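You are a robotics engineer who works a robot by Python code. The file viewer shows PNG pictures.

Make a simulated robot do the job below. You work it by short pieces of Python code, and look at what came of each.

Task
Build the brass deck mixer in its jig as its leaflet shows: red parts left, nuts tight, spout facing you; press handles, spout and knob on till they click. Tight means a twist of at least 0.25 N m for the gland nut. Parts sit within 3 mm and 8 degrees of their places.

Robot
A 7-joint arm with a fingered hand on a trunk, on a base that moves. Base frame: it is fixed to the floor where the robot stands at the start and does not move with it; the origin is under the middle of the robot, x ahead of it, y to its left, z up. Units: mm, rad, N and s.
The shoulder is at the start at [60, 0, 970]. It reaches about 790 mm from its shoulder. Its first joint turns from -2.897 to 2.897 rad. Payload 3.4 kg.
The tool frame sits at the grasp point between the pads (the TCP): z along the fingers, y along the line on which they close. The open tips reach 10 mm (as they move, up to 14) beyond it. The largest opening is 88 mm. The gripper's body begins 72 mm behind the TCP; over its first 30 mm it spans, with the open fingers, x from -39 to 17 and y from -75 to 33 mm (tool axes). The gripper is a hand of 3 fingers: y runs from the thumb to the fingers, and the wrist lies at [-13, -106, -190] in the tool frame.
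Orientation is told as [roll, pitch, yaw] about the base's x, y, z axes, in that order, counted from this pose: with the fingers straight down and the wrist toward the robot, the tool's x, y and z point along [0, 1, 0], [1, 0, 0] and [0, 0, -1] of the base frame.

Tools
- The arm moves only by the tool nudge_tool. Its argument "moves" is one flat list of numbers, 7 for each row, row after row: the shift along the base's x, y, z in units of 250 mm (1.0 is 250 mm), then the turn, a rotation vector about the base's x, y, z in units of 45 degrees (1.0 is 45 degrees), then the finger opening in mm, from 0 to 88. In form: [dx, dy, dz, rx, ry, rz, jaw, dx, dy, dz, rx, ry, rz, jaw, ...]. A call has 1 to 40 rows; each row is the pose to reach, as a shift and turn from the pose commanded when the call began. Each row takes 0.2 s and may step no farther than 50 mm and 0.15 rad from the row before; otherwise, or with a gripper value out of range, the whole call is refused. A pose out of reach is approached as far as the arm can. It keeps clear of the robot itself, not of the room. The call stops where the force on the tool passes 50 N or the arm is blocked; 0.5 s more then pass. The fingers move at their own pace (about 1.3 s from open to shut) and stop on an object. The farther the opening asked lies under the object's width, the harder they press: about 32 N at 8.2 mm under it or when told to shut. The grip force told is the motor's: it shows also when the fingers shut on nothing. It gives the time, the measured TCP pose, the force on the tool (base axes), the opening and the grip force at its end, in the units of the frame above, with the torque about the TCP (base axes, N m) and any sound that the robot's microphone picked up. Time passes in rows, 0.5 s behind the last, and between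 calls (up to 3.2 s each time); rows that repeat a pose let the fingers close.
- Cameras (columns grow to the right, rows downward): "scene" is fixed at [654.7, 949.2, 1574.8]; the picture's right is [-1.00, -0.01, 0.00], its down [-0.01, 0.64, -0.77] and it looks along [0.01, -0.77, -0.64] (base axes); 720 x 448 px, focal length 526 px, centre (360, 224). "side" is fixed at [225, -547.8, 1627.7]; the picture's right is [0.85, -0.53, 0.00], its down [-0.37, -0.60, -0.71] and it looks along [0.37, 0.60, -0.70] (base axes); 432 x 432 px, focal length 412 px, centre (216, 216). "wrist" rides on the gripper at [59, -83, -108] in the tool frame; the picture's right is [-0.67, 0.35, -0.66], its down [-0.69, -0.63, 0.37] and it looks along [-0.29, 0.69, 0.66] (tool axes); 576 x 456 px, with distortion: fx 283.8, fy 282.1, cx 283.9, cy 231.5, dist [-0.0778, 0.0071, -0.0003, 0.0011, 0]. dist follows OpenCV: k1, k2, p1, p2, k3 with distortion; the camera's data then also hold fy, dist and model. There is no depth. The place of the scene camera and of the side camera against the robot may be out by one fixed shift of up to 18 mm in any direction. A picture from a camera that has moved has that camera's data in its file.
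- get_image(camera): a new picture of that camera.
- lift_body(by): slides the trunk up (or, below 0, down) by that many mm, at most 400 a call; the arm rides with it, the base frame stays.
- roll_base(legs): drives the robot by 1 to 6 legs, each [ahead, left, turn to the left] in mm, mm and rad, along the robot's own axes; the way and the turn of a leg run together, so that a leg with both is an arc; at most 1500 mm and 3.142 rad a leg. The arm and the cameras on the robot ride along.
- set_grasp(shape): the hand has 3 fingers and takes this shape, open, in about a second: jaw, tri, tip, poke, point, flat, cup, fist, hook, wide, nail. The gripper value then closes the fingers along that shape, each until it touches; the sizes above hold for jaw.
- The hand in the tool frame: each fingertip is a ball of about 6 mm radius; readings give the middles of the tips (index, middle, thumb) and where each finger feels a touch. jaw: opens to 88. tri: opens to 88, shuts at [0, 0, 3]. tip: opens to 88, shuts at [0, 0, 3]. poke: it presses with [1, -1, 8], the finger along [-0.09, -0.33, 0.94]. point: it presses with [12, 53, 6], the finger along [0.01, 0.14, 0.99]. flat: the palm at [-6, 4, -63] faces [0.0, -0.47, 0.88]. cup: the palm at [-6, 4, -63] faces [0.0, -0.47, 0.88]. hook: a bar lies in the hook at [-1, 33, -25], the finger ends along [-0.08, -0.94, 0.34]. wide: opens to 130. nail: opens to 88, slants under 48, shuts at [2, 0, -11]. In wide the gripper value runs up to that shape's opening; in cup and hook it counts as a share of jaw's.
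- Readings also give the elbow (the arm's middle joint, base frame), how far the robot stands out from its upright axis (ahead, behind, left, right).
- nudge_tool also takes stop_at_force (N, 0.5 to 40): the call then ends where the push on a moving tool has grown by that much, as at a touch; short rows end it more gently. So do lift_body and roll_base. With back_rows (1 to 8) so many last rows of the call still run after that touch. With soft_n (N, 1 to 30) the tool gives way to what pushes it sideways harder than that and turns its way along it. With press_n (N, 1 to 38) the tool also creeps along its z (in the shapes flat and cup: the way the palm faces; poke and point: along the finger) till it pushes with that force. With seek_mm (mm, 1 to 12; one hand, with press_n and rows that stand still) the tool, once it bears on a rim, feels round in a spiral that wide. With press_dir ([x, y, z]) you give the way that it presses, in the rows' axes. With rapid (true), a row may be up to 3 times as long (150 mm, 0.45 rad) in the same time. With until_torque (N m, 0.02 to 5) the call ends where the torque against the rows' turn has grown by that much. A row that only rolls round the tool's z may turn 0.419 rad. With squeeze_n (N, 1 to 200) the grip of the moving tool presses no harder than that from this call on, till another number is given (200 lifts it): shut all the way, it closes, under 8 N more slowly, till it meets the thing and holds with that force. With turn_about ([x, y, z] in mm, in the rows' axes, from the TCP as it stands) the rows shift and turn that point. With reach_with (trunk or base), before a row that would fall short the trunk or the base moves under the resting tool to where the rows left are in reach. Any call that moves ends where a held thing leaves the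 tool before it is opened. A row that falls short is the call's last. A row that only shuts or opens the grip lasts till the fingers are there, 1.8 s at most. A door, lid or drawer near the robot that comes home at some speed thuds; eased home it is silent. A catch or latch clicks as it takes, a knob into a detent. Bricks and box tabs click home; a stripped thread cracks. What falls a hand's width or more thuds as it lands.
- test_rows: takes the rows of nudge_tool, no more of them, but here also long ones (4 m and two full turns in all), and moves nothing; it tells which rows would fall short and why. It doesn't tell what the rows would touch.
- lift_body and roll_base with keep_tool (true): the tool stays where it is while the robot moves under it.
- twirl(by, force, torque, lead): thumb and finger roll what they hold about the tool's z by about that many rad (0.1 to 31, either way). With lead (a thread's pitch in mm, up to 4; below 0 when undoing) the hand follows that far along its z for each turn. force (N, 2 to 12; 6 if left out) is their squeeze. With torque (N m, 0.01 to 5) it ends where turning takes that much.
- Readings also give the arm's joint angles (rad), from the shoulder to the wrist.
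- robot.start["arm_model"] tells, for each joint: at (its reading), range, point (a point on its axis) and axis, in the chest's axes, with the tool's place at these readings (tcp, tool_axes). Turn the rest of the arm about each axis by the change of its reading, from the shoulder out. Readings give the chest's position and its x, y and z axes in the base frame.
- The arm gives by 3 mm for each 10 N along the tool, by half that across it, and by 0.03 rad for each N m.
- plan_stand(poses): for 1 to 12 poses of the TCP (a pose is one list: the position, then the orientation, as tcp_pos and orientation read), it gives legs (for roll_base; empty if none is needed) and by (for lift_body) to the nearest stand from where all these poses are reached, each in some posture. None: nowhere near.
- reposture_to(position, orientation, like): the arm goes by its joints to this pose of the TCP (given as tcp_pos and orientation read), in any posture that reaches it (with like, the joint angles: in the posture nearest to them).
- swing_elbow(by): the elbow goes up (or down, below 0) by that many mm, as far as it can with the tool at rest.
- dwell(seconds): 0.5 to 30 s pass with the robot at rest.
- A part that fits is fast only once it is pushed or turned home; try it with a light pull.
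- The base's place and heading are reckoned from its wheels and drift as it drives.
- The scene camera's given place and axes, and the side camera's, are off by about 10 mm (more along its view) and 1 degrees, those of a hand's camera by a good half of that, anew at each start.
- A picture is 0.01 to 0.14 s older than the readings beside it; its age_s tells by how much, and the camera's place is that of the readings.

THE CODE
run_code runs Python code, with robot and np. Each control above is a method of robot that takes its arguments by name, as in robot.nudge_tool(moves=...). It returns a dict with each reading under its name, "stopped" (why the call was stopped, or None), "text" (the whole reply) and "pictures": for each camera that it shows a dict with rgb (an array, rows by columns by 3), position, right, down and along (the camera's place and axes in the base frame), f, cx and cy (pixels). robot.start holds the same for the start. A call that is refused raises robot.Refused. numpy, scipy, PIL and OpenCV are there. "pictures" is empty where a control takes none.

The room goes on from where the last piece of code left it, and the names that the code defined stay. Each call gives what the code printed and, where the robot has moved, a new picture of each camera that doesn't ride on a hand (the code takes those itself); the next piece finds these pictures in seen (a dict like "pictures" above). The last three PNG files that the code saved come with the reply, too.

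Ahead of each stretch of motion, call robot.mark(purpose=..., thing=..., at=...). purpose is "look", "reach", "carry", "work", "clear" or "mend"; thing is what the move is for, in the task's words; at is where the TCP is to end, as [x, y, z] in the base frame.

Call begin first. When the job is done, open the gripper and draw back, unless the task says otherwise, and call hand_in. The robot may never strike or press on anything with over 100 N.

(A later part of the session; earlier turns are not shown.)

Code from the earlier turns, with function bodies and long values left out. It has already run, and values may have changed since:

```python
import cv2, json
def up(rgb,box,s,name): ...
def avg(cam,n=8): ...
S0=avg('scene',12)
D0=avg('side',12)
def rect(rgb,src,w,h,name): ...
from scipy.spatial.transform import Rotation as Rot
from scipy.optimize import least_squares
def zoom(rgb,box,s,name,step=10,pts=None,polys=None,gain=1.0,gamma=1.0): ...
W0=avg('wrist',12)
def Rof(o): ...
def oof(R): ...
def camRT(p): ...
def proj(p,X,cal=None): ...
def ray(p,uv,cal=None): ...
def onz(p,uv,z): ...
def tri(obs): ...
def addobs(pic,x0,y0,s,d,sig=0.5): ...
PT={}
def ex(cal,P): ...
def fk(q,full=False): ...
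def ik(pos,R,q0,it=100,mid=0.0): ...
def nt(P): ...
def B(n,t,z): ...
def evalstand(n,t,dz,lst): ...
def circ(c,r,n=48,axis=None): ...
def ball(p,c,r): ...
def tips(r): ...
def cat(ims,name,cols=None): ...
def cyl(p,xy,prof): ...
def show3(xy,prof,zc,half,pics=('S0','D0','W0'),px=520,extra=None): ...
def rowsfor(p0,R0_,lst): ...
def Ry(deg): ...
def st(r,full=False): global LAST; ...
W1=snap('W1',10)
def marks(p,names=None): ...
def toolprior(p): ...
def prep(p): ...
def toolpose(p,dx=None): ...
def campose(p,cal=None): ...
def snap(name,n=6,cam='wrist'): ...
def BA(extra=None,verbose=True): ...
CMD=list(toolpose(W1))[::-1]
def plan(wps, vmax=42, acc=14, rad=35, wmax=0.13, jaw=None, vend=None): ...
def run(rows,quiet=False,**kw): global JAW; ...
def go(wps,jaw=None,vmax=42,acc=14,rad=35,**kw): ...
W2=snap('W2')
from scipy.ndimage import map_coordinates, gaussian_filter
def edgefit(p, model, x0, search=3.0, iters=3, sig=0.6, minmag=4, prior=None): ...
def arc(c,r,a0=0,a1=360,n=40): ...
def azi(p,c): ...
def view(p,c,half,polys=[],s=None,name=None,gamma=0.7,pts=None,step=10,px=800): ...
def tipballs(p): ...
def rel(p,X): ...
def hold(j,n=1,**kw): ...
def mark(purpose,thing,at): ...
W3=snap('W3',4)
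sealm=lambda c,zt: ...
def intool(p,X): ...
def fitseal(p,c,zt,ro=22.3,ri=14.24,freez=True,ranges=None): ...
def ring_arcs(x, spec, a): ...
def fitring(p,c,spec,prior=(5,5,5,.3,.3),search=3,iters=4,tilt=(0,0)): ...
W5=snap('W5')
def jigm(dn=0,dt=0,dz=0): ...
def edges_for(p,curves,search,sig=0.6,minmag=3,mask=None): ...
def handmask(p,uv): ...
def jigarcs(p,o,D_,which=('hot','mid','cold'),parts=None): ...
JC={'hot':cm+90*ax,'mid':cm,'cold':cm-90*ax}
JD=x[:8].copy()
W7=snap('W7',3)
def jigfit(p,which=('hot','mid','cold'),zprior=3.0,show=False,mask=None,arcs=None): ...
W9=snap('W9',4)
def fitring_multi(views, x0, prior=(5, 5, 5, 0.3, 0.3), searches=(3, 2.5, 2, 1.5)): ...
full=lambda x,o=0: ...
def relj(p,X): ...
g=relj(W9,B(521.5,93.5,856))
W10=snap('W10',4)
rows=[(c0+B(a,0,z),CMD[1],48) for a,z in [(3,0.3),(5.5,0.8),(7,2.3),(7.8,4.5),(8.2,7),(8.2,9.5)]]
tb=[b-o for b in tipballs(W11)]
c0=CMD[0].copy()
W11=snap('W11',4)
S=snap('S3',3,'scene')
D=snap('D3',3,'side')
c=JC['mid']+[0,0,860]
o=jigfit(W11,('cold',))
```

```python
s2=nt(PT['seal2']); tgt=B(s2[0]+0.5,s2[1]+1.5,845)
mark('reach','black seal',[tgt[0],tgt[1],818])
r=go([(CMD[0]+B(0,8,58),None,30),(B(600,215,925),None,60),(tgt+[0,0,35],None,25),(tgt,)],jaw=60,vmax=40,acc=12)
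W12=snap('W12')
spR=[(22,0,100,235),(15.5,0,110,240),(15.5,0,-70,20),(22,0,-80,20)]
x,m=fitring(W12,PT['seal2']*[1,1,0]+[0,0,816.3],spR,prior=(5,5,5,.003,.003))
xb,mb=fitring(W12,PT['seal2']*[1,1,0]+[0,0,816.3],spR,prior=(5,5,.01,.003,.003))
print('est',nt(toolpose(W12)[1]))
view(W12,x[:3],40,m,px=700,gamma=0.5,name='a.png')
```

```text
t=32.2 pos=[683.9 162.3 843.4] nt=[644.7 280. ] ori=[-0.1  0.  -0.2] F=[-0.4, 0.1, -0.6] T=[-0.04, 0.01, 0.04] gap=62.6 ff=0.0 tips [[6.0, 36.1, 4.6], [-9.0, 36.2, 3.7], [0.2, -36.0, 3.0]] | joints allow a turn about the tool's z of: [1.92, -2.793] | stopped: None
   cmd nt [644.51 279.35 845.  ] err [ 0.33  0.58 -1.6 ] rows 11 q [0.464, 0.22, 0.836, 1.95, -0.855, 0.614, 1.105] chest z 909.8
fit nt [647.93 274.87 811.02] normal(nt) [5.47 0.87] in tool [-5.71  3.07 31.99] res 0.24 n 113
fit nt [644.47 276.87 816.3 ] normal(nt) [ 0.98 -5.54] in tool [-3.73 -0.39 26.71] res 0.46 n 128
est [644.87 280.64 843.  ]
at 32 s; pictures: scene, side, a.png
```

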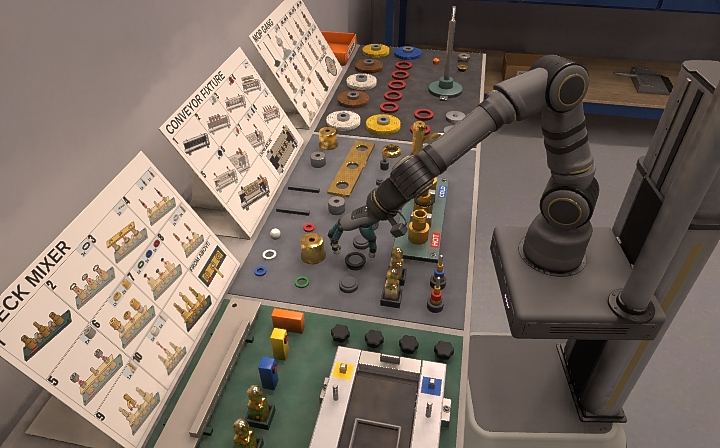

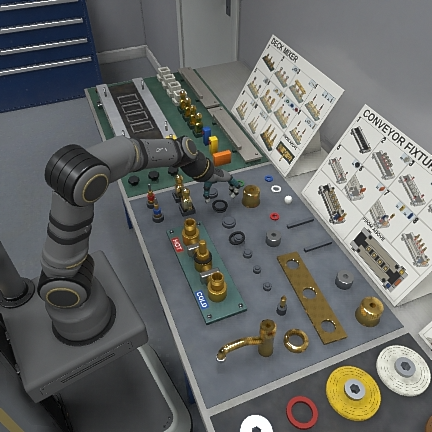

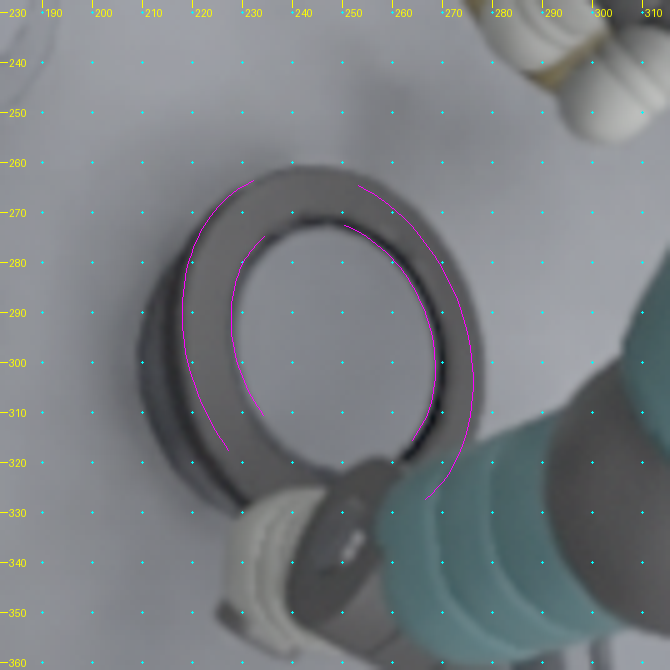

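```python
def smooth(p,sig=0.6):
    key='sm%.1f'%sig
    if key not in p:
        from scipy.ndimage import spline_filter
        p[key]=np.stack([spline_filter(gaussian_filter(p['flt'][...,c],sig),3) for c in range(3)],-1)
    return p[key]
LUM=np.array([1,1,1.])/np.sqrt(3)
def edges2(p,C,Cout,pol,search,minmag=2.5,hand=True,mask=None):
    img=smooth(p); uv=proj(p,C); tg=np.gradient(uv,axis=0); nr=np.stack([tg[:,1],-tg[:,0]],1); nr/=np.linalg.norm(nr,axis=1)[:,None]+1e-9
    if (((proj(p,Cout)-uv)*nr).sum(1)).sum()<0: nr=-nr
    d=np.arange(-search,search+0.01,0.125); S=uv[:,None,:]+nr[:,None,:]*d[None,:,None]
    v=np.stack([map_coordinates(img[...,c],[S[...,1],S[...,0]],order=3,mode='nearest',prefilter=False) for c in range(3)],-1)
    G=np.gradient(v,0.125,axis=1)
    if np.ndim(pol)==0: g=np.linalg.norm(G,axis=-1) if pol==0 else pol*(G@LUM)
    else: g=G@(np.array(pol,float)/np.linalg.norm(pol))
    pk=np.zeros_like(g,bool); pk[:,1:-1]=(g[:,1:-1]>=g[:,:-2])&(g[:,1:-1]>=g[:,2:])
    sc=g*pk*np.exp(-0.5*(d/search)**2); j=np.argmax(sc,1); ii=np.arange(len(j))
    ok=(sc[ii,j]>0)&(g[ii,j]>minmag)&(uv[:,0]>2)&(uv[:,1]>2)&(uv[:,0]<img.shape[1]-3)&(uv[:,1]<img.shape[0]-3)
    if p['cam']=='wrist' and hand: ok&=~handmask(p,uv)
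    if mask is not None: ok&=~mask(uv)
    return ok,S[ii,j],nr
def mk(p,x,spec,a,grow=0):
    # spec rows: (r,dz,a0,a1,pol) arcs ; ('L',r0,dz0,r1,dz1,side,pol) silhouette lines
    Q=Rot.from_rotvec([x[3],x[4],0]).as_matrix(); out=[]
    for s in spec:
        if s[0]=='L':
            _,r0,z0,r1,z1,side,pol=s; cam=(campose(p)[1]-x[:3])@Q; az=np.arctan2(cam[1],cam[0]); dd=np.hypot(cam[0],cam[1])
            k=(r1-r0)/(z1-z0); rc=r0+k*(cam[2]-z0)
            an=az+side*np.arccos(np.clip(rc/dd,-1,1)); f=np.linspace(0,1,max(6,int(abs(z1-z0)))); rr=r0+(r1-r0)*f+grow
            L=np.stack([rr*np.cos(an),rr*np.sin(an),z0+(z1-z0)*f],1)
        else: L=arc([0,0,s[1]],s[0]+grow,a+s[2],a+s[3],max(6,int((s[3]-s[2])/4)))
        out.append(np.asarray(x[:3])+L@Q.T)
    return out
def fit(views,c,free='xy',tilt=(0,0),searches=(3,2.5,2,1.5),dims=None,hand=True,quiet=False,mask=None):
    # views: list of (pic,spec or spec(dims)[,offset[,weight]])
    views=[tuple(v)+(np.zeros(3),1.)[len(v)-2:] for v in views]
    x=np.array(list(c)+list(tilt)+list(dims or []),float); fi=[i for i,k in enumerate('xyz') if k in free]+([3,4] if 't' in free else [])+list(range(5,len(x)))
    az=[azi(v[0],x[:3]) for v in views]
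    sp=lambda v,x:v[1](*x[5:]) if callable(v[1]) else v[1]
    def cur(x,i,g=0): xx=x.copy(); xx[:3]+=views[i][2]; return mk(views[i][0],xx,sp(views[i],x),az[i],g)
    for se in searches:
        E=[[edges2(v[0],C,Co,s[-1],se if v[0]['cam']=='wrist' else max(1,se/2),hand=hand,mask=mask if v[0]['cam']=='wrist' else None) for C,Co,s in zip(cur(x,i),cur(x,i,0.3),sp(v,x))] for i,v in enumerate(views)]
        nn=[[len(e[0]) for e in Ei] for Ei in E]
        def res(y):
            xx=x.copy(); xx[fi]=y; r=[]
            for i,v in enumerate(views):
                for C,e in zip(cur(xx,i),E[i]):
                    if len(C)!=len(e[0]): C=np.stack([np.interp(np.linspace(0,1,len(e[0])),np.linspace(0,1,len(C)),C[:,k]) for k in range(3)],1)
                    r.append(((proj(v[0],C)-e[1])*e[2]).sum(1)[e[0]]*v[3])
            return np.concatenate(r+[(y-x[fi])*0.02])
        s=least_squares(res,x[fi],loss='cauchy',f_scale=0.4); x[fi]=s.x
    nz=Rot.from_rotvec([x[3],x[4],0]).apply([0,0,1.]); p=views[0][0]
    if not quiet: print('fit nt',nt(x[:3]),('tilt(nt) %s'%np.degrees(nt(nz)[:2]) if 't' in free else ''),('in tool %s'%intool(p,x[:3]+views[0][2]) if p['cam']=='wrist' else ''),('dims %s'%x[5:] if len(x)>5 else ''),'res %.2f n %d'%(np.median(np.abs(s.fun)),len(s.fun)))
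    return x,[cur(x,i) for i in range(len(views))]
spSeal=lambda ro=22,ri=15.5:[(ro,0,80,260,1),(ri,0,110,250,1),(ri,0,-75,75,-1),(ro,0,-60,60,-1)]
for p,k in((W12,'seal2'),(W2,'seal1'),(W3,'seal1'),(W5,'seal2'),(W1,'seal2')):
    x,m=fit([(p,spSeal)],PT[k]*[1,1,0]+[0,0,816.3],'xy',dims=[22,15.5])
x,m=fit([(W12,spSeal())],PT['seal2']*[1,1,0]+[0,0,816.3],'xyz')
view(W12,x[:3],40,m[0],px=700,gamma=0.5,name='a.png')
```

```text
fit nt [644.9  275.97 816.3 ]  in tool [-4.62  0.04 26.71] dims [21.78 15.12] res 0.24 n 120
fit nt [645.1  341.63 816.3 ]  in tool [-2.42  1.77 51.39] dims [21.98 15.15] res 0.26 n 138
fit nt [645.67 340.66 816.3 ]  in tool [-1.14 -2.27 -0.18] dims [22.28 15.2 ] res 0.25 n 120
fit nt [645.91 277.49 816.3 ]  in tool [ 93.87 119.98  80.25] dims [21.92 15.64] res 0.24 n 150
fit nt [645.55 279.95 816.3 ]  in tool [341.94 198.   194.13] dims [21.91 16.13] res 0.14 n 142
fit nt [646.66 274.82 813.65]  in tool [-5.77  1.81 29.36]  res 0.20 n 110
at 32 s; pictures: a.png
```

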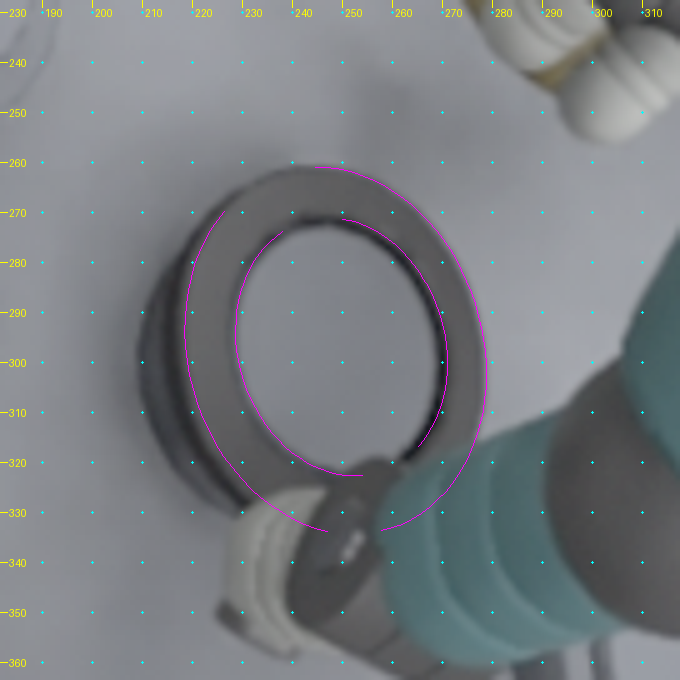

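```python
g=CMD[0]+B(0.4,-3.3,-25.5)
r=go([(g+[0,0,12],None,8),(g,)],vmax=20,acc=8)
W13=snap('W13')
spSeal=lambda ro=22,ri=15.2:[(ro,0,80,260,1),(ri,0,110,250,1),(ri,0,-75,75,-1),(ro,0,-60,60,-1)]
x,m=fit([(W13,spSeal())],PT['seal2']*[1,1,0]+[0,0,816.3],'xyz')
x,m=fit([(W13,spSeal())],PT['seal2']*[1,1,0]+[0,0,816.3],'xy')
x,m=fit([(W3,spSeal())],PT['seal1']*[1,1,0]+[0,0,816.3],'xyz')
```

```text
t=33.4 pos=[684.6 159.9 818.3] nt=[645.8 277.7] ori=[-0.1  0.1 -0.1] F=[0.2, 0.0, -0.4] T=[-0.01, -0.02, 0.0] gap=62.6 ff=0.1 tips [[6.0, 36.1, 4.6], [-9.0, 36.2, 3.7], [0.2, -36.0, 3.0]] | joints allow a turn about the tool's z of: [2.094, -2.793] | stopped: None
   cmd nt [644.91 276.05 819.5 ] err [ 1.21  1.5  -1.2 ] rows 3 q [0.415, 0.264, 0.778, 1.99, -0.976, 0.567, 1.216] chest z 909.8
fit nt [644.71 276.46 817.2 ]  in tool [-1.73 -0.34  1.  ]  res 0.26 n 117
fit nt [645.54 276.03 816.3 ]  in tool [-2.15  0.49  1.9 ]  res 0.27 n 119
fit nt [645.2  341.14 816.97]  in tool [-0.67 -2.74 -0.85]  res 0.26 n 120
at 33 s; pictures: scene, side
```

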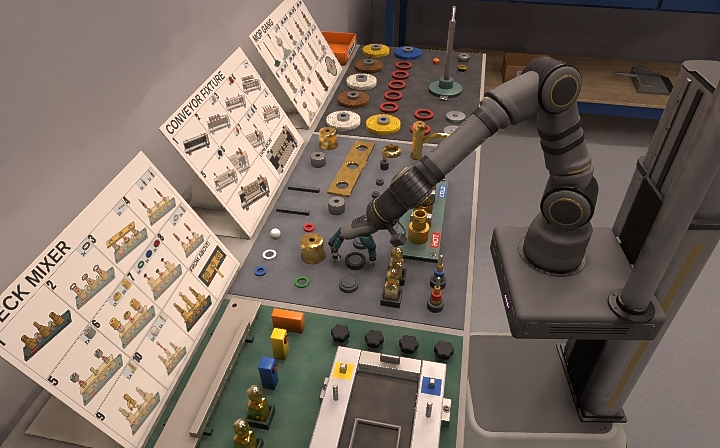

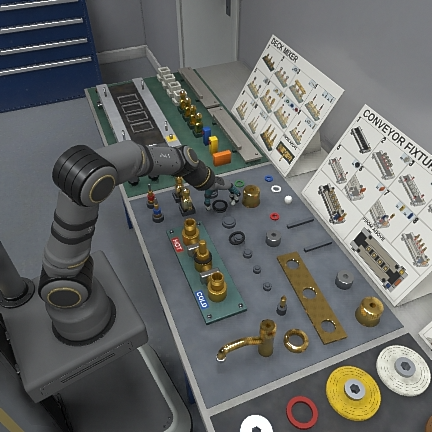

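```python
g=CMD[0]+B(0,0,1.3)
r=run([(g,CMD[1],54),(g,CMD[1],0),(g,CMD[1],0)],squeeze_n=5)
W14=snap('W14')
x,m=fit([(W14,spSeal())],PT['seal2']*[1,1,0]+[0,0,816.3],'xyzt')
S=snap('S3',3,'scene')
cat([view(W14,x[:3],40,m[0]+tipballs(W14),px=700,gamma=0.5),view(S,x[:3],45,[],px=700)],'a.png')
```

```text
t=35.9 pos=[682.9 159.4 819.7] nt=[644.3 276.9] ori=[ 0.   0.1 -0.1] F=[3.9, 0.0, -0.3] T=[0.0, 0.02, 0.0] gap=38.6 ff=5.1 tips [[5.1, 23.2, 3.1], [-8.9, 22.8, 3.4], [-0.1, -29.4, 3.4]] | mean force: [1.21, 0.09, 0.18] ; touch: [[4.4, 18.9, 3.2], [-8.1, 18.4, 2.8], [-0.4, -23.7, 3.5]] ; joints allow a turn about the tool's z of: [2.094, -2.793] | stopped: None
   cmd nt [644.91 276.05 820.8 ] err [-0.49  1.   -1.1 ] rows 3 q [0.419, 0.258, 0.78, 1.991, -0.967, 0.565, 1.21] chest z 909.8
fit nt [644.44 275.65 817.09] tilt(nt) [0.52 1.25] in tool [-1.53 -0.26  1.81]  res 0.15 n 80
at 36 s; pictures: scene, side, a.png
```

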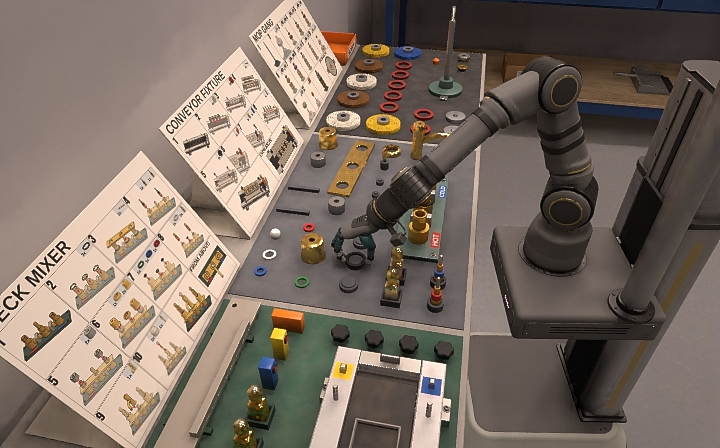

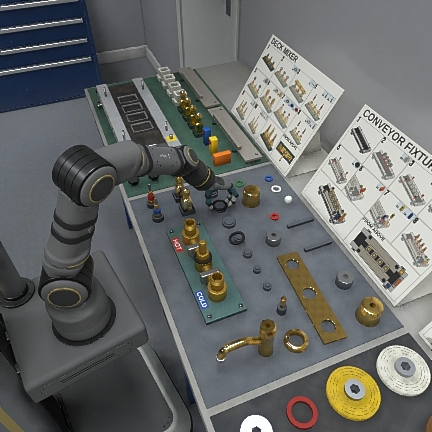

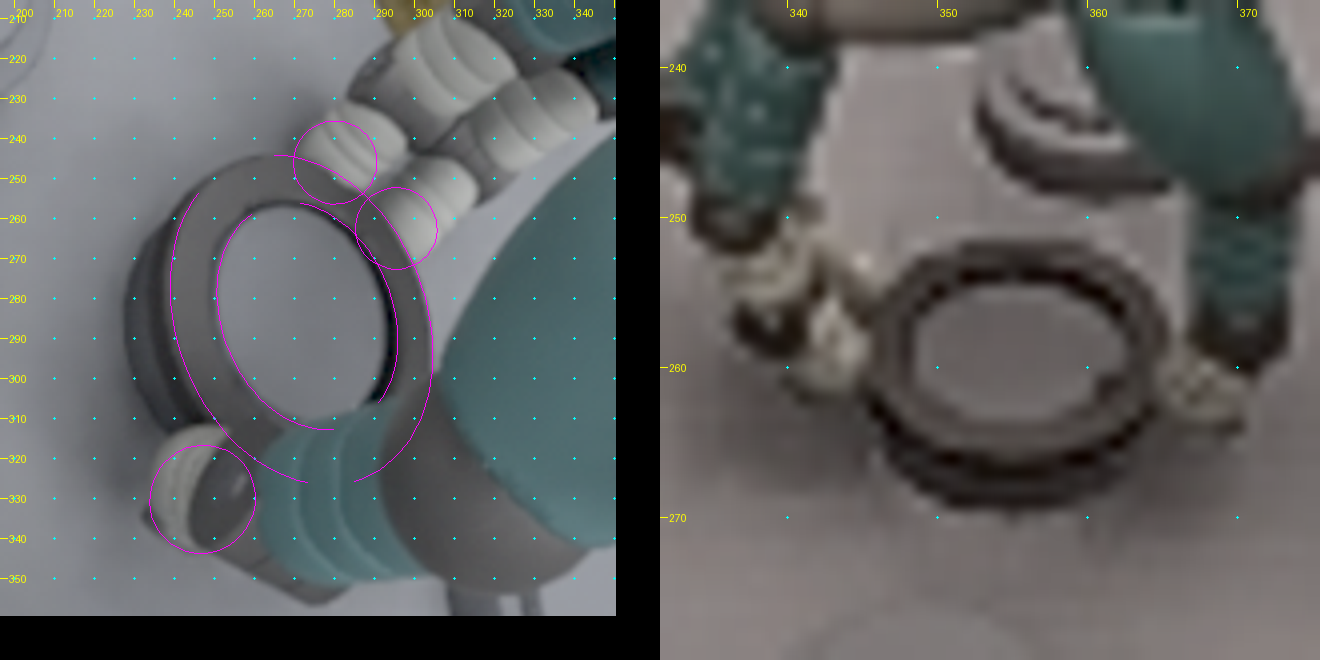

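```python
h=nt(JC['hot']); tgt=B(h[0]+1.0,h[1]+1.0,899)
mark('carry','black seal',[tgt[0],tgt[1],856])
r=go([(CMD[0]+[0,0,22],None,10),(B(622,258,908),None,45),(tgt+[0,0,9],None,20),(tgt,)],vmax=34,acc=9)
W15=snap('W15')
o=jigfit(W15)
R,t=toolpose(W15)
x,m=fit([(W15,spSeal())],t+R@np.array([-1.5,-1,2]),'xyzt')
S=snap('S3',3,'scene');D=snap('D3',3,'side')
cat([view(W15,x[:3],45,m[0]+tipballs(W15),px=700,gamma=0.5),view(S,x[:3],45,full(x,-o),px=550,step=0),view(D,x[:3],45,full(x,-o),px=550,step=0)],'a.png')
print('seal rel. post',nt(x[:3]-o-JC['hot']))
```

```text
t=38.3 pos=[549.3  90.4 896.6] nt=[524.9 185.5] ori=[ 0.   0.  -0.1] F=[0.0, -0.5, 0.6] T=[-0.03, 0.03, 0.0] gap=38.5 ff=4.7 tips [[5.1, 21.8, 2.4], [-8.9, 22.8, 3.4], [-0.1, -29.4, 3.4]] | touch: [[3.2, 17.8, 3.2], [-8.5, 17.8, 3.2], [-1.1, -25.6, 3.1]] ; joints allow a turn about the tool's z of: [0.0, -3.142] | stopped: None
   cmd nt [524.6  184.17 899.  ] err [ 0.5  1.3 -2.4] rows 9 q [0.398, -0.564, 0.426, 2.402, 0.152, 0.628, 0.131] chest z 909.3
jig offset nt [-0.43 -0.74 -0.1 ] res 0.24 n 187 tool rel. jig nt [524.61 185.9  896.69] cmd [524.6  184.17 899.  ]
fit nt [519.28 185.83 899.48] tilt(nt) [1.61 0.2 ] in tool [ 0.65 -4.9  -2.9 ]  res 0.13 n 62
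seal rel. post [ -3.88   3.4  899.58]
at 38 s; pictures: scene, side, a.png
```

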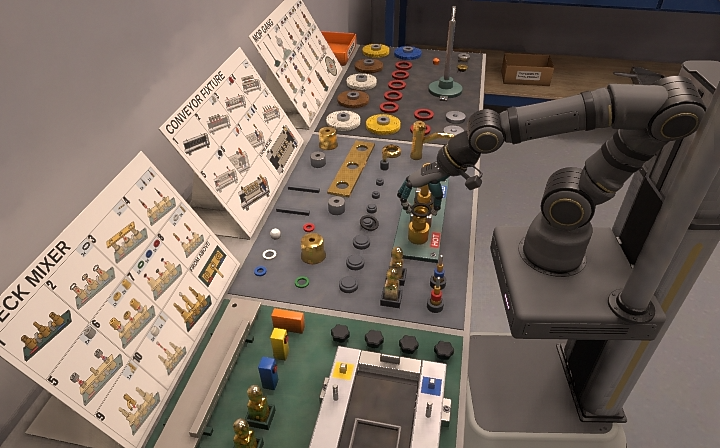

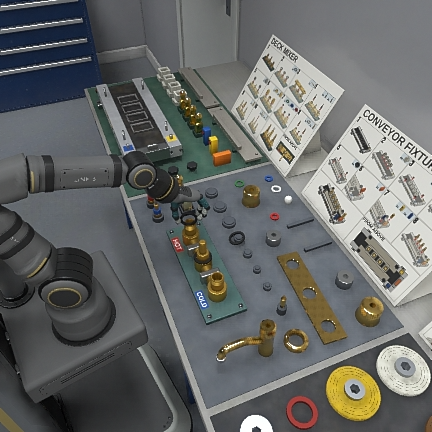

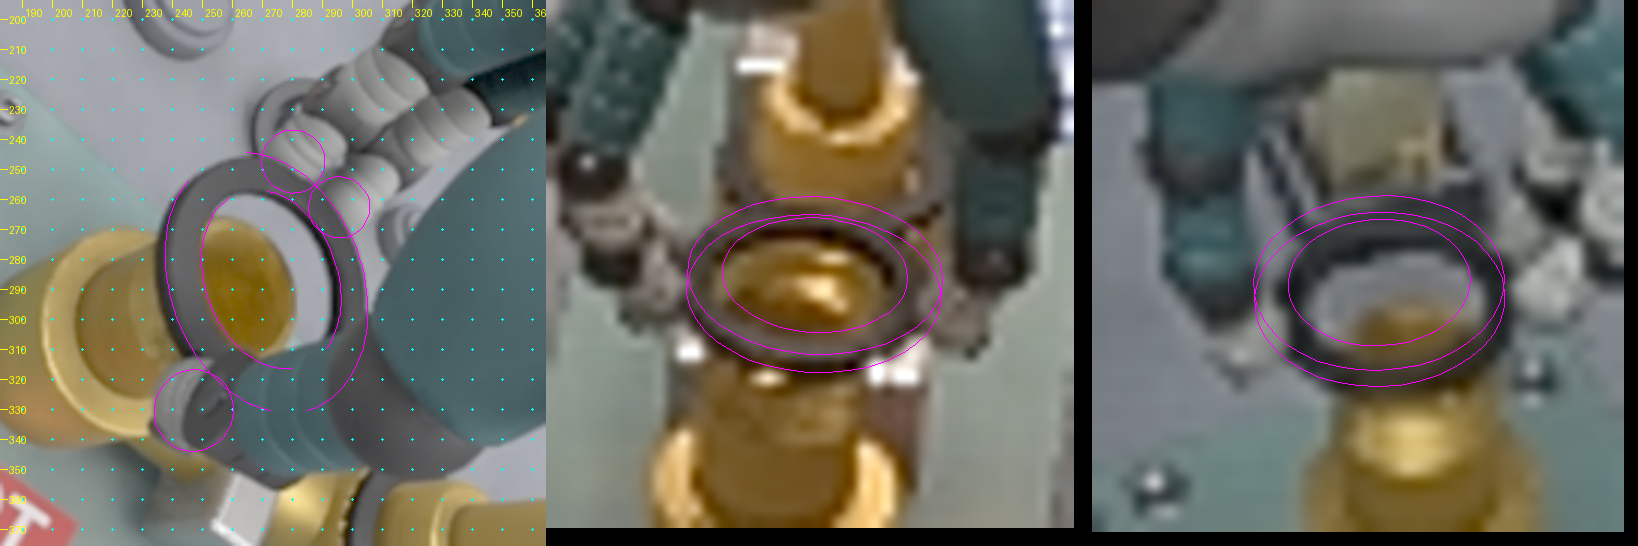

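```python
def handmask(p,uv):
    if 'hm2' not in p:
        m=np.zeros((456,576),np.uint8)
        R,t=toolpose(p); T=[proj(p,t+R@x) for x in p['tips']]
        k=(T[2]-np.array([246,330.]))*0.3
        cv2.fillPoly(m,[np.int32([(372,170),(420,165),(576,235),(576,456),(512,456),(512,415),(425,305),(345,348),(320,359),(292,348),np.array((290,318))+k,np.array((303,299))+k,np.array((310,277))+k,np.array((322,256))+k,(342,238),(372,222)])],1)
        cv2.line(m,tuple(np.int32(T[2]+[2,0])),tuple(np.int32(np.array((300,324))+k)),1,42)
        p['hm2']=m
    u=np.clip(np.round(uv).astype(int),0,[575,455]); return p['hm2'][u[:,1],u[:,0]]>0
c_=t+R@np.array([-1.5,-1.5,1.8])
spH=[(22,0,100,260,1),(15.2,0,110,250,1),(15.2,-4,-75,-75+0.1,0)][:2]+[(15.2,0,-80,75,-1),(22,-4,-85,40,1),(15.2,-4,120,240,-1)]
spH=[(22,0,80,260,1),(15.2,-4,120,240,-1),(15.2,0,-80,75,-1),(22,-4,-85,40,1)]
for fr in ('xy','xyz','xyzt'):
    x,m=fit([(W15,spH)],c_,fr,searches=(2.5,2,1.5)); print('   rel post',nt(x[:3]-o-JC['hot']))
spF=[(22,0,100,260,1),(15.2,-4,130,230,-1),(15.2,0,-60,60,-1),(22,-4,-60,60,1)]
x2,m2=fit([(S,spF),(D,spF)],c_-o,'xyz');print('   rel post',nt(x2[:3]-JC['hot']))
x,m=fit([(W15,spH)],c_,'xy',searches=(2.5,2,1.5))
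cat([view(W15,x[:3]-[0,0,10],42,m[0]+jigarcs(W15,o,JD),px=900,gamma=0.5),view(S,x[:3],35,m2[0],px=450,step=0),view(D,x[:3],35,m2[1],px=450,step=0)],'a.png',2)
```

```text
fit nt [523.07 183.56 894.79]  in tool [-1.61 -1.11  1.8 ]  res 0.50 n 74
   rel post [ -0.09   1.12 894.89]
fit nt [521.45 184.08 896.63]  in tool [-1.1  -2.72 -0.04]  res 0.17 n 72
   rel post [ -1.71   1.64 896.73]
fit nt [527.18 181.47 889.53] tilt(nt) [-5.03  3.73] in tool [-3.68  3.    7.07]  res 0.27 n 95
   rel post [  4.02  -0.97 889.63]
fit nt [521.71 184.29 896.51]    res 0.25 n 206
   rel post [ -1.89   1.12 896.51]
fit nt [523.07 183.56 894.79]  in tool [-1.61 -1.11  1.8 ]  res 0.50 n 74
at 38 s; pictures: a.png
```

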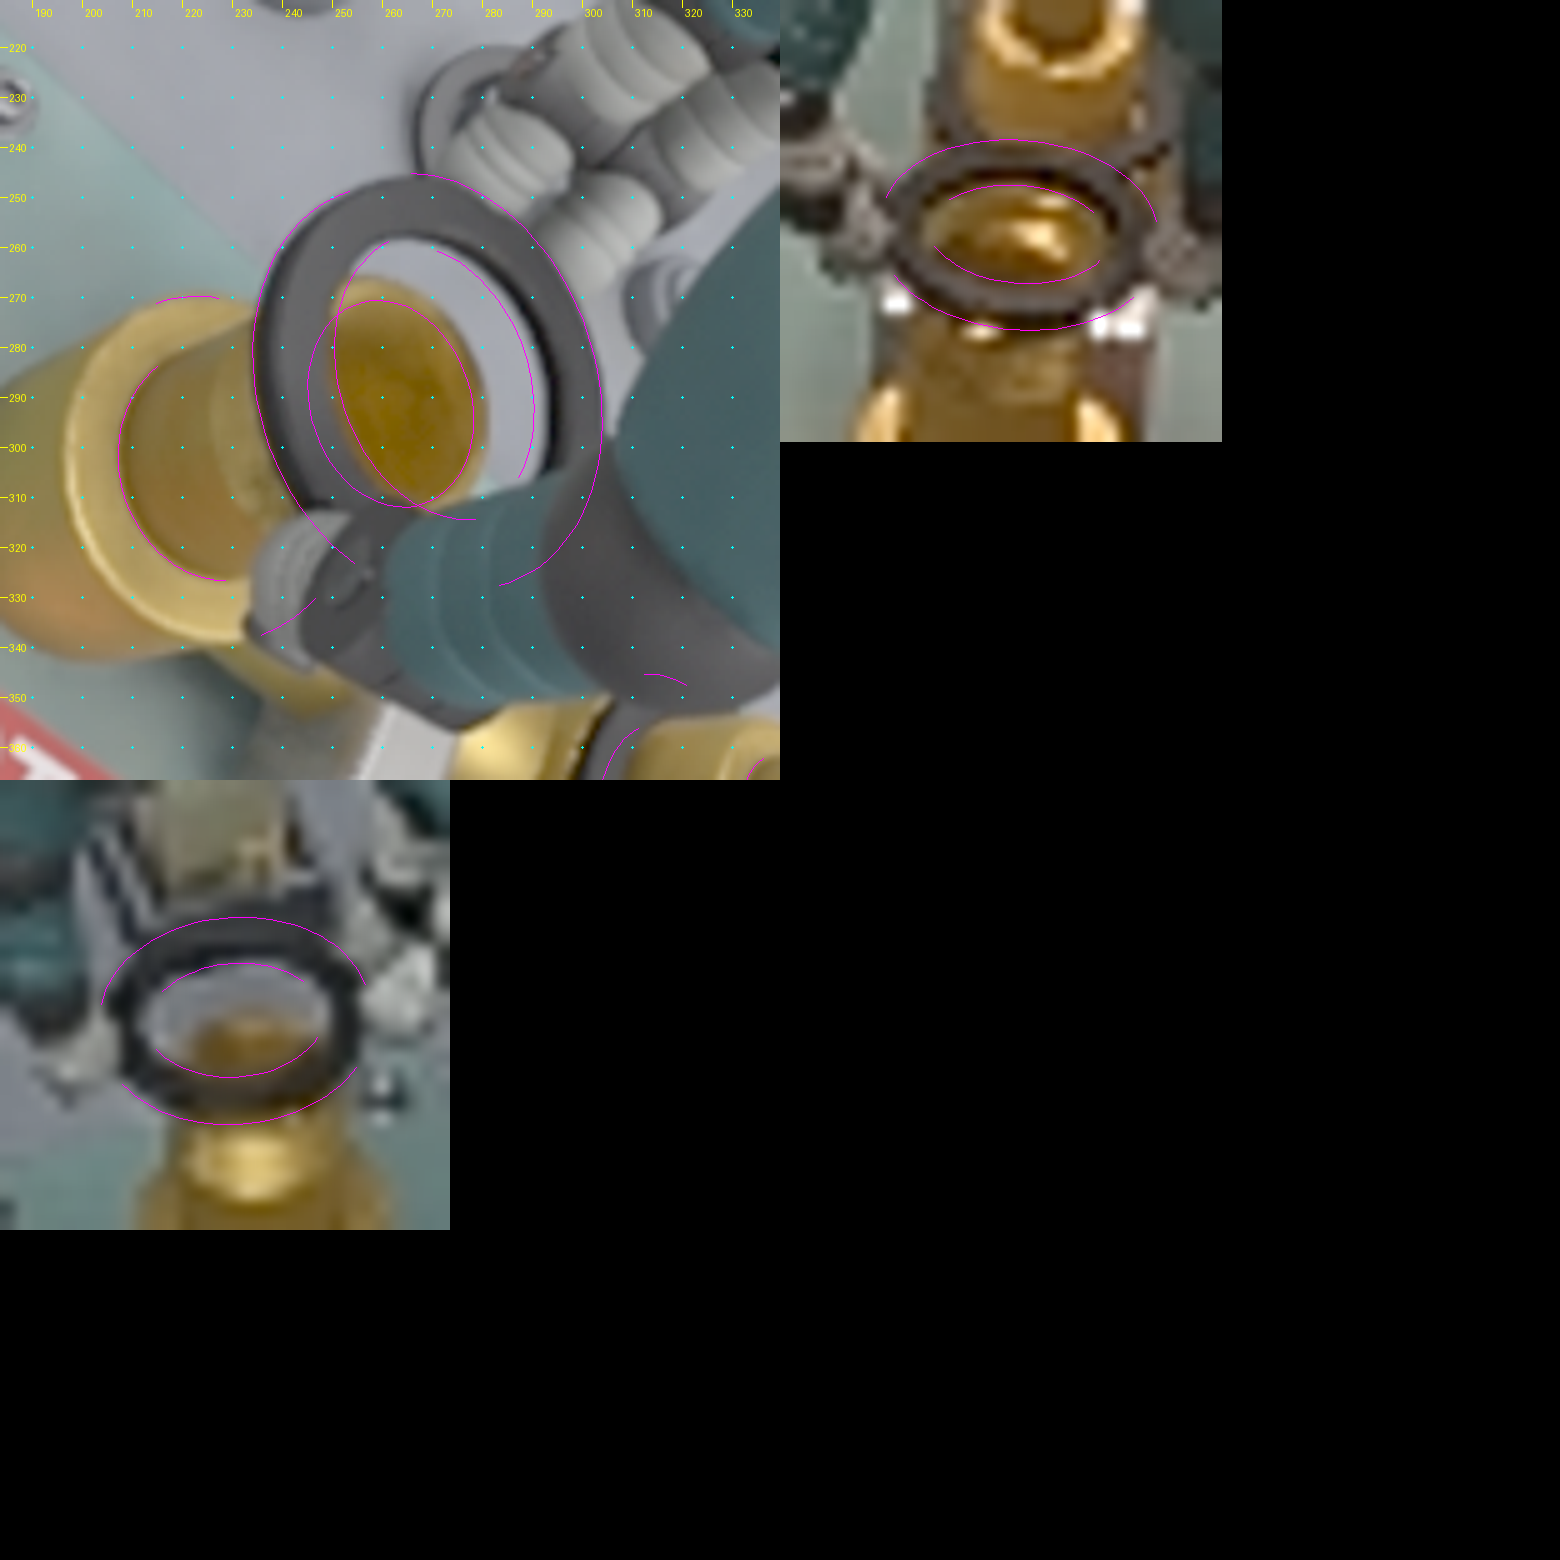

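```python
g=CMD[0]+B(1.8,-1.3,-7)
r=run([(CMD[0]+B(1.2,-0.9,-3),CMD[1],0),(g,CMD[1],0)])
def sealcheck(post,name,z0=0.0):
    p=snap(name); o=jigfit(p); R,t=toolpose(p); c_=t+R@np.array([-1.2,-2.8,z0])
    S=snap('S3',3,'scene');D=snap('D3',3,'side')
    x,m=fit([(p,spH)],c_,'xy',searches=(2.5,2,1.5)); print('   rel post (z fixed)',nt(x[:3]-o-JC[post]))
    x1,m1=fit([(p,spH)],c_,'xyz',searches=(2.5,2,1.5)); print('   rel post',nt(x1[:3]-o-JC[post]))
    x2,m2=fit([(S,spF),(D,spF)],c_-o,'xyz');print('   rel post (far cams)',nt(x2[:3]-JC[post]))
    cat([view(p,x[:3]-[0,0,8],40,m[0]+jigarcs(p,o,JD),px=600,gamma=0.5,step=0),view(S,x[:3],35,m2[0],px=500,step=0),view(D,x[:3],35,m2[1],px=500,step=0)],'a.png')
    return p,x,x1,x2
W16,x,x1,x2=sealcheck('hot','W16')
```

```text
t=39.3 pos=[550.6  87.9 889.4] nt=[526.6 183.3] ori=[-0.1  0.1 -0.1] F=[0.3, -0.1, -0.8] T=[-0.01, -0.02, 0.04] gap=37.2 ff=5.0 tips [[5.3, 22.7, 3.8], [-8.9, 22.8, 3.4], [1.6, -29.2, 3.0]] | touch: [[4.2, 18.4, 2.8], [-8.3, 18.3, 3.3], [-0.4, -24.0, 2.8]] ; joints allow a turn about the tool's z of: [0.0, -3.142] | stopped: None
   cmd nt [526.4  182.87 892.  ] err [ 0.26  0.39 -2.6 ] rows 2 q [0.4, -0.553, 0.429, 2.414, 0.148, 0.606, 0.131] chest z 909.3
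jig offset nt [ 0.83 -0.7  -1.22] res 0.13 n 200 tool rel. jig nt [525.59 184.6  890.51] cmd [526.4  182.87 892.  ]
fit nt [523.93 183.05 889.29]  in tool [-0.85 -2.48 -0.  ]  res 0.66 n 87
   rel post (z fixed) [ -0.49   0.58 890.51]
fit nt [525.08 182.56 887.63]  in tool [-1.34 -1.34  1.66]  res 0.31 n 81
   rel post [  0.65   0.09 888.85]
fit nt [523.04 183.3  889.57]    res 0.25 n 208
   rel post (far cams) [ -0.55   0.13 889.57]
at 39 s; pictures: scene, side, a.png
```

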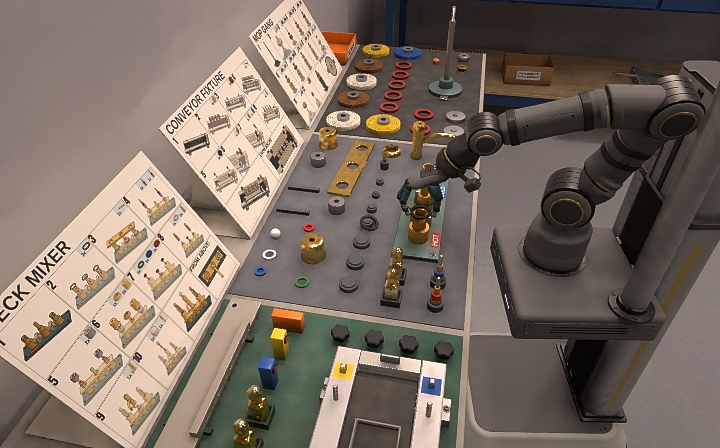

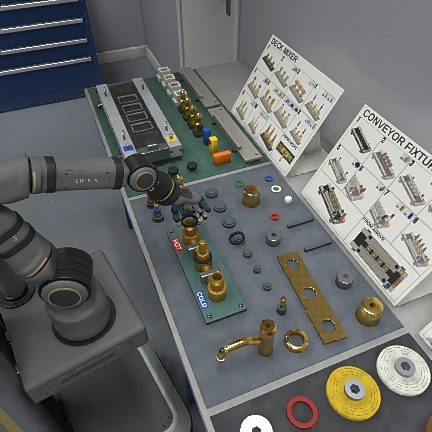

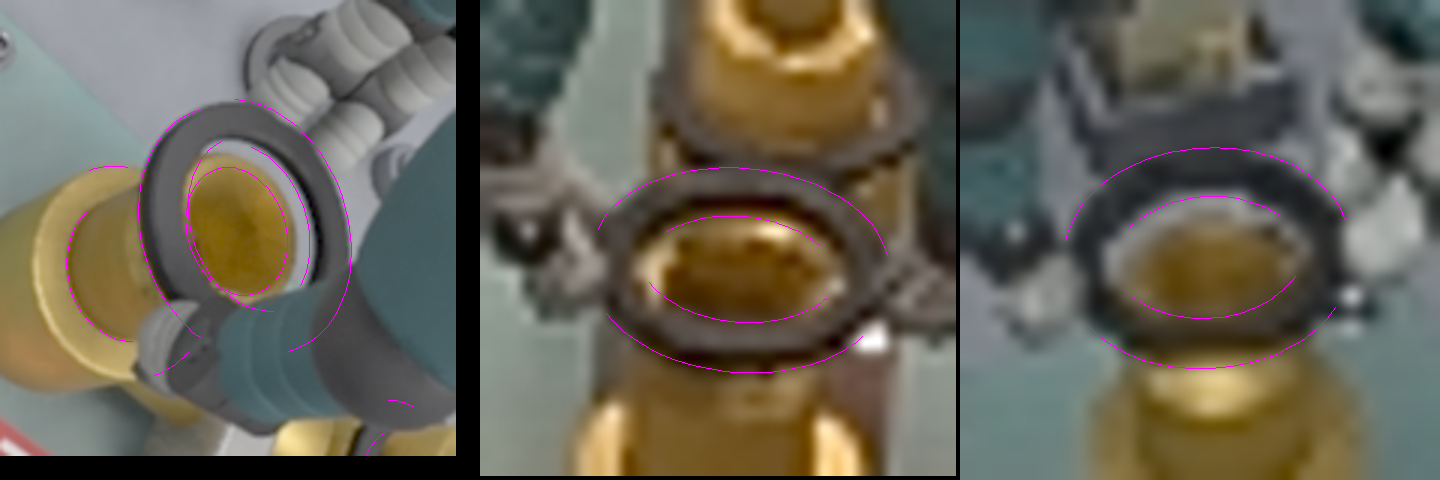

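```python
c0=CMD[0].copy()
r=run([(c0+B(0.2,-0.2,-z),CMD[1],0) for z in (2,4,6,9,13,18,23,28,31,32)],stop_at_force=2.5)
W17=snap('W17',3); view(W17,JC['hot']+[0,0,860],45,[],px=600,name='a.png')
```

```text
t=41.0 pos=[551.   87.8 882.9] nt=[527.  183.3] ori=[-0.1  0.1 -0.1] F=[0.4, -0.5, -1.2] T=[0.0, 0.02, 0.03] gap=36.9 ff=5.0 tips [[5.3, 22.7, 3.8], [-8.9, 22.8, 3.4], [1.1, -29.1, 1.7]] | touch: [[3.8, 18.3, 3.5], [-8.4, 19.2, 3.5], [0.4, -24.0, 2.5]] ; joints allow a turn about the tool's z of: [0.0, -3.142] ; stopped in row 6: the force on the tool changed by as much as was asked; the commanded pose now lies on the row's line, as far along as the tool got | stopped: stopped in row 6: the force on the tool changed by as much as was asked; the commanded pose now lies on the row's line, as far along as the tool got
   cmd nt [526.99 183.27 882.9 ] err [0. 0. 0.] rows 10 q [0.401, -0.543, 0.438, 2.431, 0.147, 0.578, 0.138] chest z 909.3
at 41 s; pictures: scene, side, a.png
```

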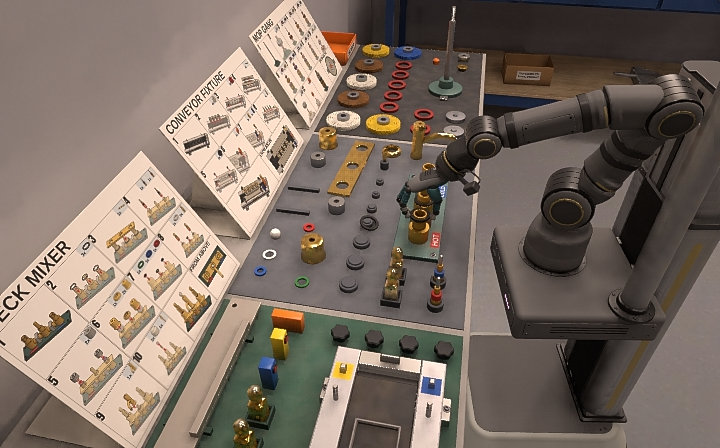

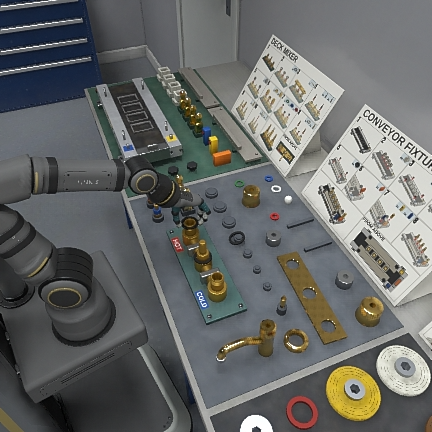

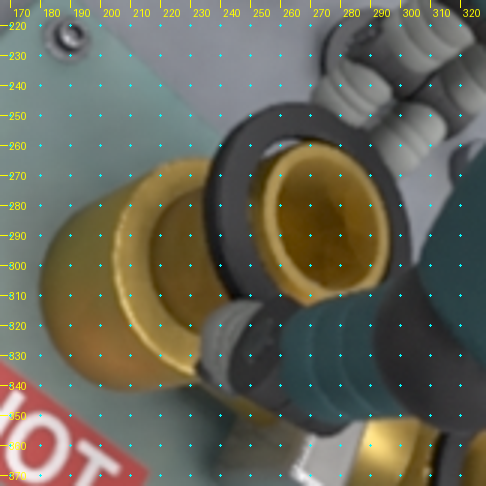

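```python
o=jigfit(W17); R,t=toolpose(W17)
sp_=[(22,0,80,260,1),(15.2,0,-80,75,-1),(22,-4,-85,40,1)]
x,m=fit([(W17,sp_)],t+R@np.array([-1.2,-2.2,0.6]),'xy',searches=(2.5,2,1.5)); print(nt(x[:3]-o-JC['hot']))
view(W17,x[:3],30,m[0]+jigarcs(W17,o,JD),px=800,gamma=0.5,step=0,name='a.png')
```

```text
jig offset nt [ 0.25 -1.19 -0.91] res 0.24 n 204 tool rel. jig nt [526.   184.74 883.19] cmd [526.99 183.27 882.9 ]
fit nt [523.9  182.35 881.68]  in tool [-1.2  -2.35  0.6 ]  res 0.38 n 63
[  0.06   0.37 882.59]
at 41 s; pictures: a.png
```

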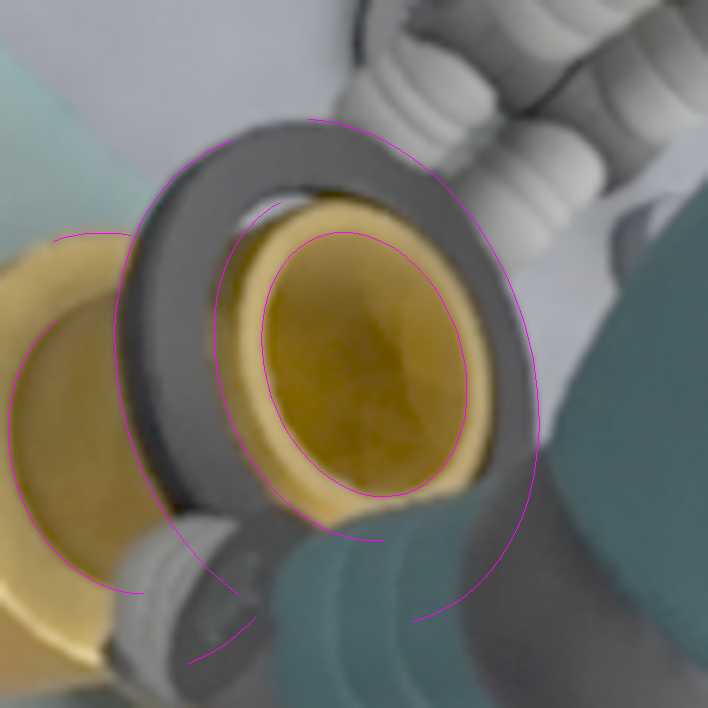

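```python
c0=CMD[0].copy()
r=run([(c0+B(-0.4,-0.5,-z),CMD[1],0) for z in (1,4,8,13,18,22,24.5,25)],stop_at_force=4)
W18=snap('W18',3); o=jigfit(W18); view(W18,JC['hot']+[0,0,860],45,[],px=600,name='a.png')
```

```text
t=43.1 pos=[549.1  87.5 856.9] nt=[525.2 182.6] ori=[-0.1  0.1 -0.1] F=[0.5, 0.2, -0.5] T=[0.0, -0.01, 0.0] gap=37.1 ff=5.2 tips [[4.3, 21.2, 2.8], [-8.9, 22.8, 3.4], [0.2, -28.2, 3.2]] | touch: [[4.2, 17.7, 3.6], [-8.0, 17.7, 3.3], [-1.1, -23.9, 2.4]] ; joints allow a turn about the tool's z of: [0.0, -3.142] | stopped: None
   cmd nt [526.59 182.77 857.9 ] err [-1.42  0.12 -1.  ] rows 8 q [0.408, -0.508, 0.466, 2.491, 0.141, 0.483, 0.154] chest z 909.3
jig offset nt [-0.96 -0.2  -0.07] res 0.25 n 167 tool rel. jig nt [525.89 183.02 857.19] cmd [526.59 182.77 857.9 ]
at 43 s; pictures: scene, side, a.png
```

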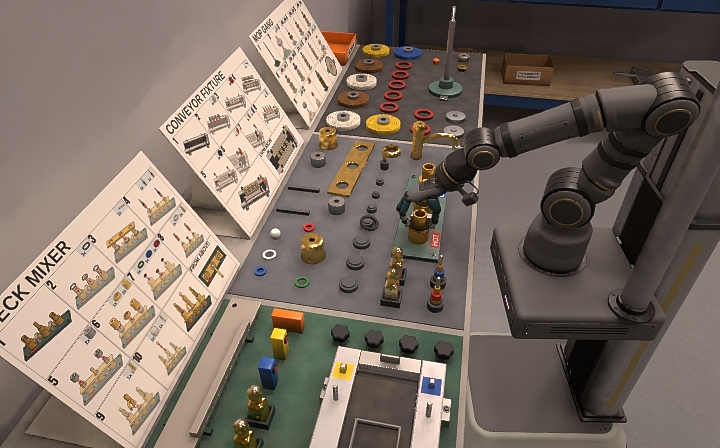

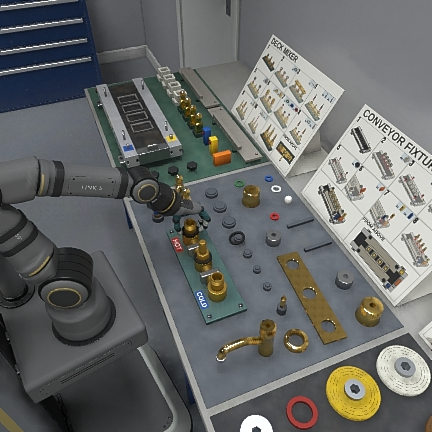

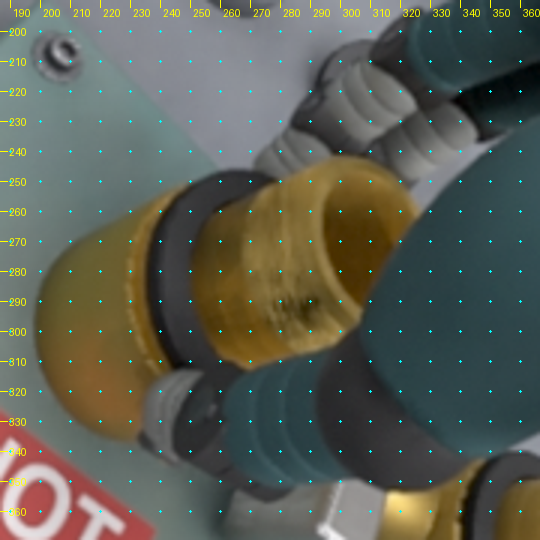

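```python
sp3=[(22,0,100,260,1),(22,-3.5,-75,75,1),(15.3,0,-60,60,-1)]
c3=PT['seal3']+[0,0,1]
x3,m3=fit([(W1,sp3),(W0,sp3),(S0,sp3),(D0,sp3),(W2,sp3)],c3,'xyzt',tilt=(-0.1,-0.2),searches=(3,3,2.5,2,1.5))
pg=B(644,149,0)
cat([view(p,x3[:3],32,ring_arcs(x3,[(22,0,0,360),(15.3,0,0,360),(22,-3.5,0,360)],0),px=500,step=0,gamma=0.55) for p in (W1,W0,W2,S0,D0,W7)],'a.png',3)
```

```text
fit nt [637.97 149.06 813.02] tilt(nt) [-14.73   4.24] in tool [214.51 167.15 197.61]  res 0.13 n 446
at 43 s; pictures: a.png
```

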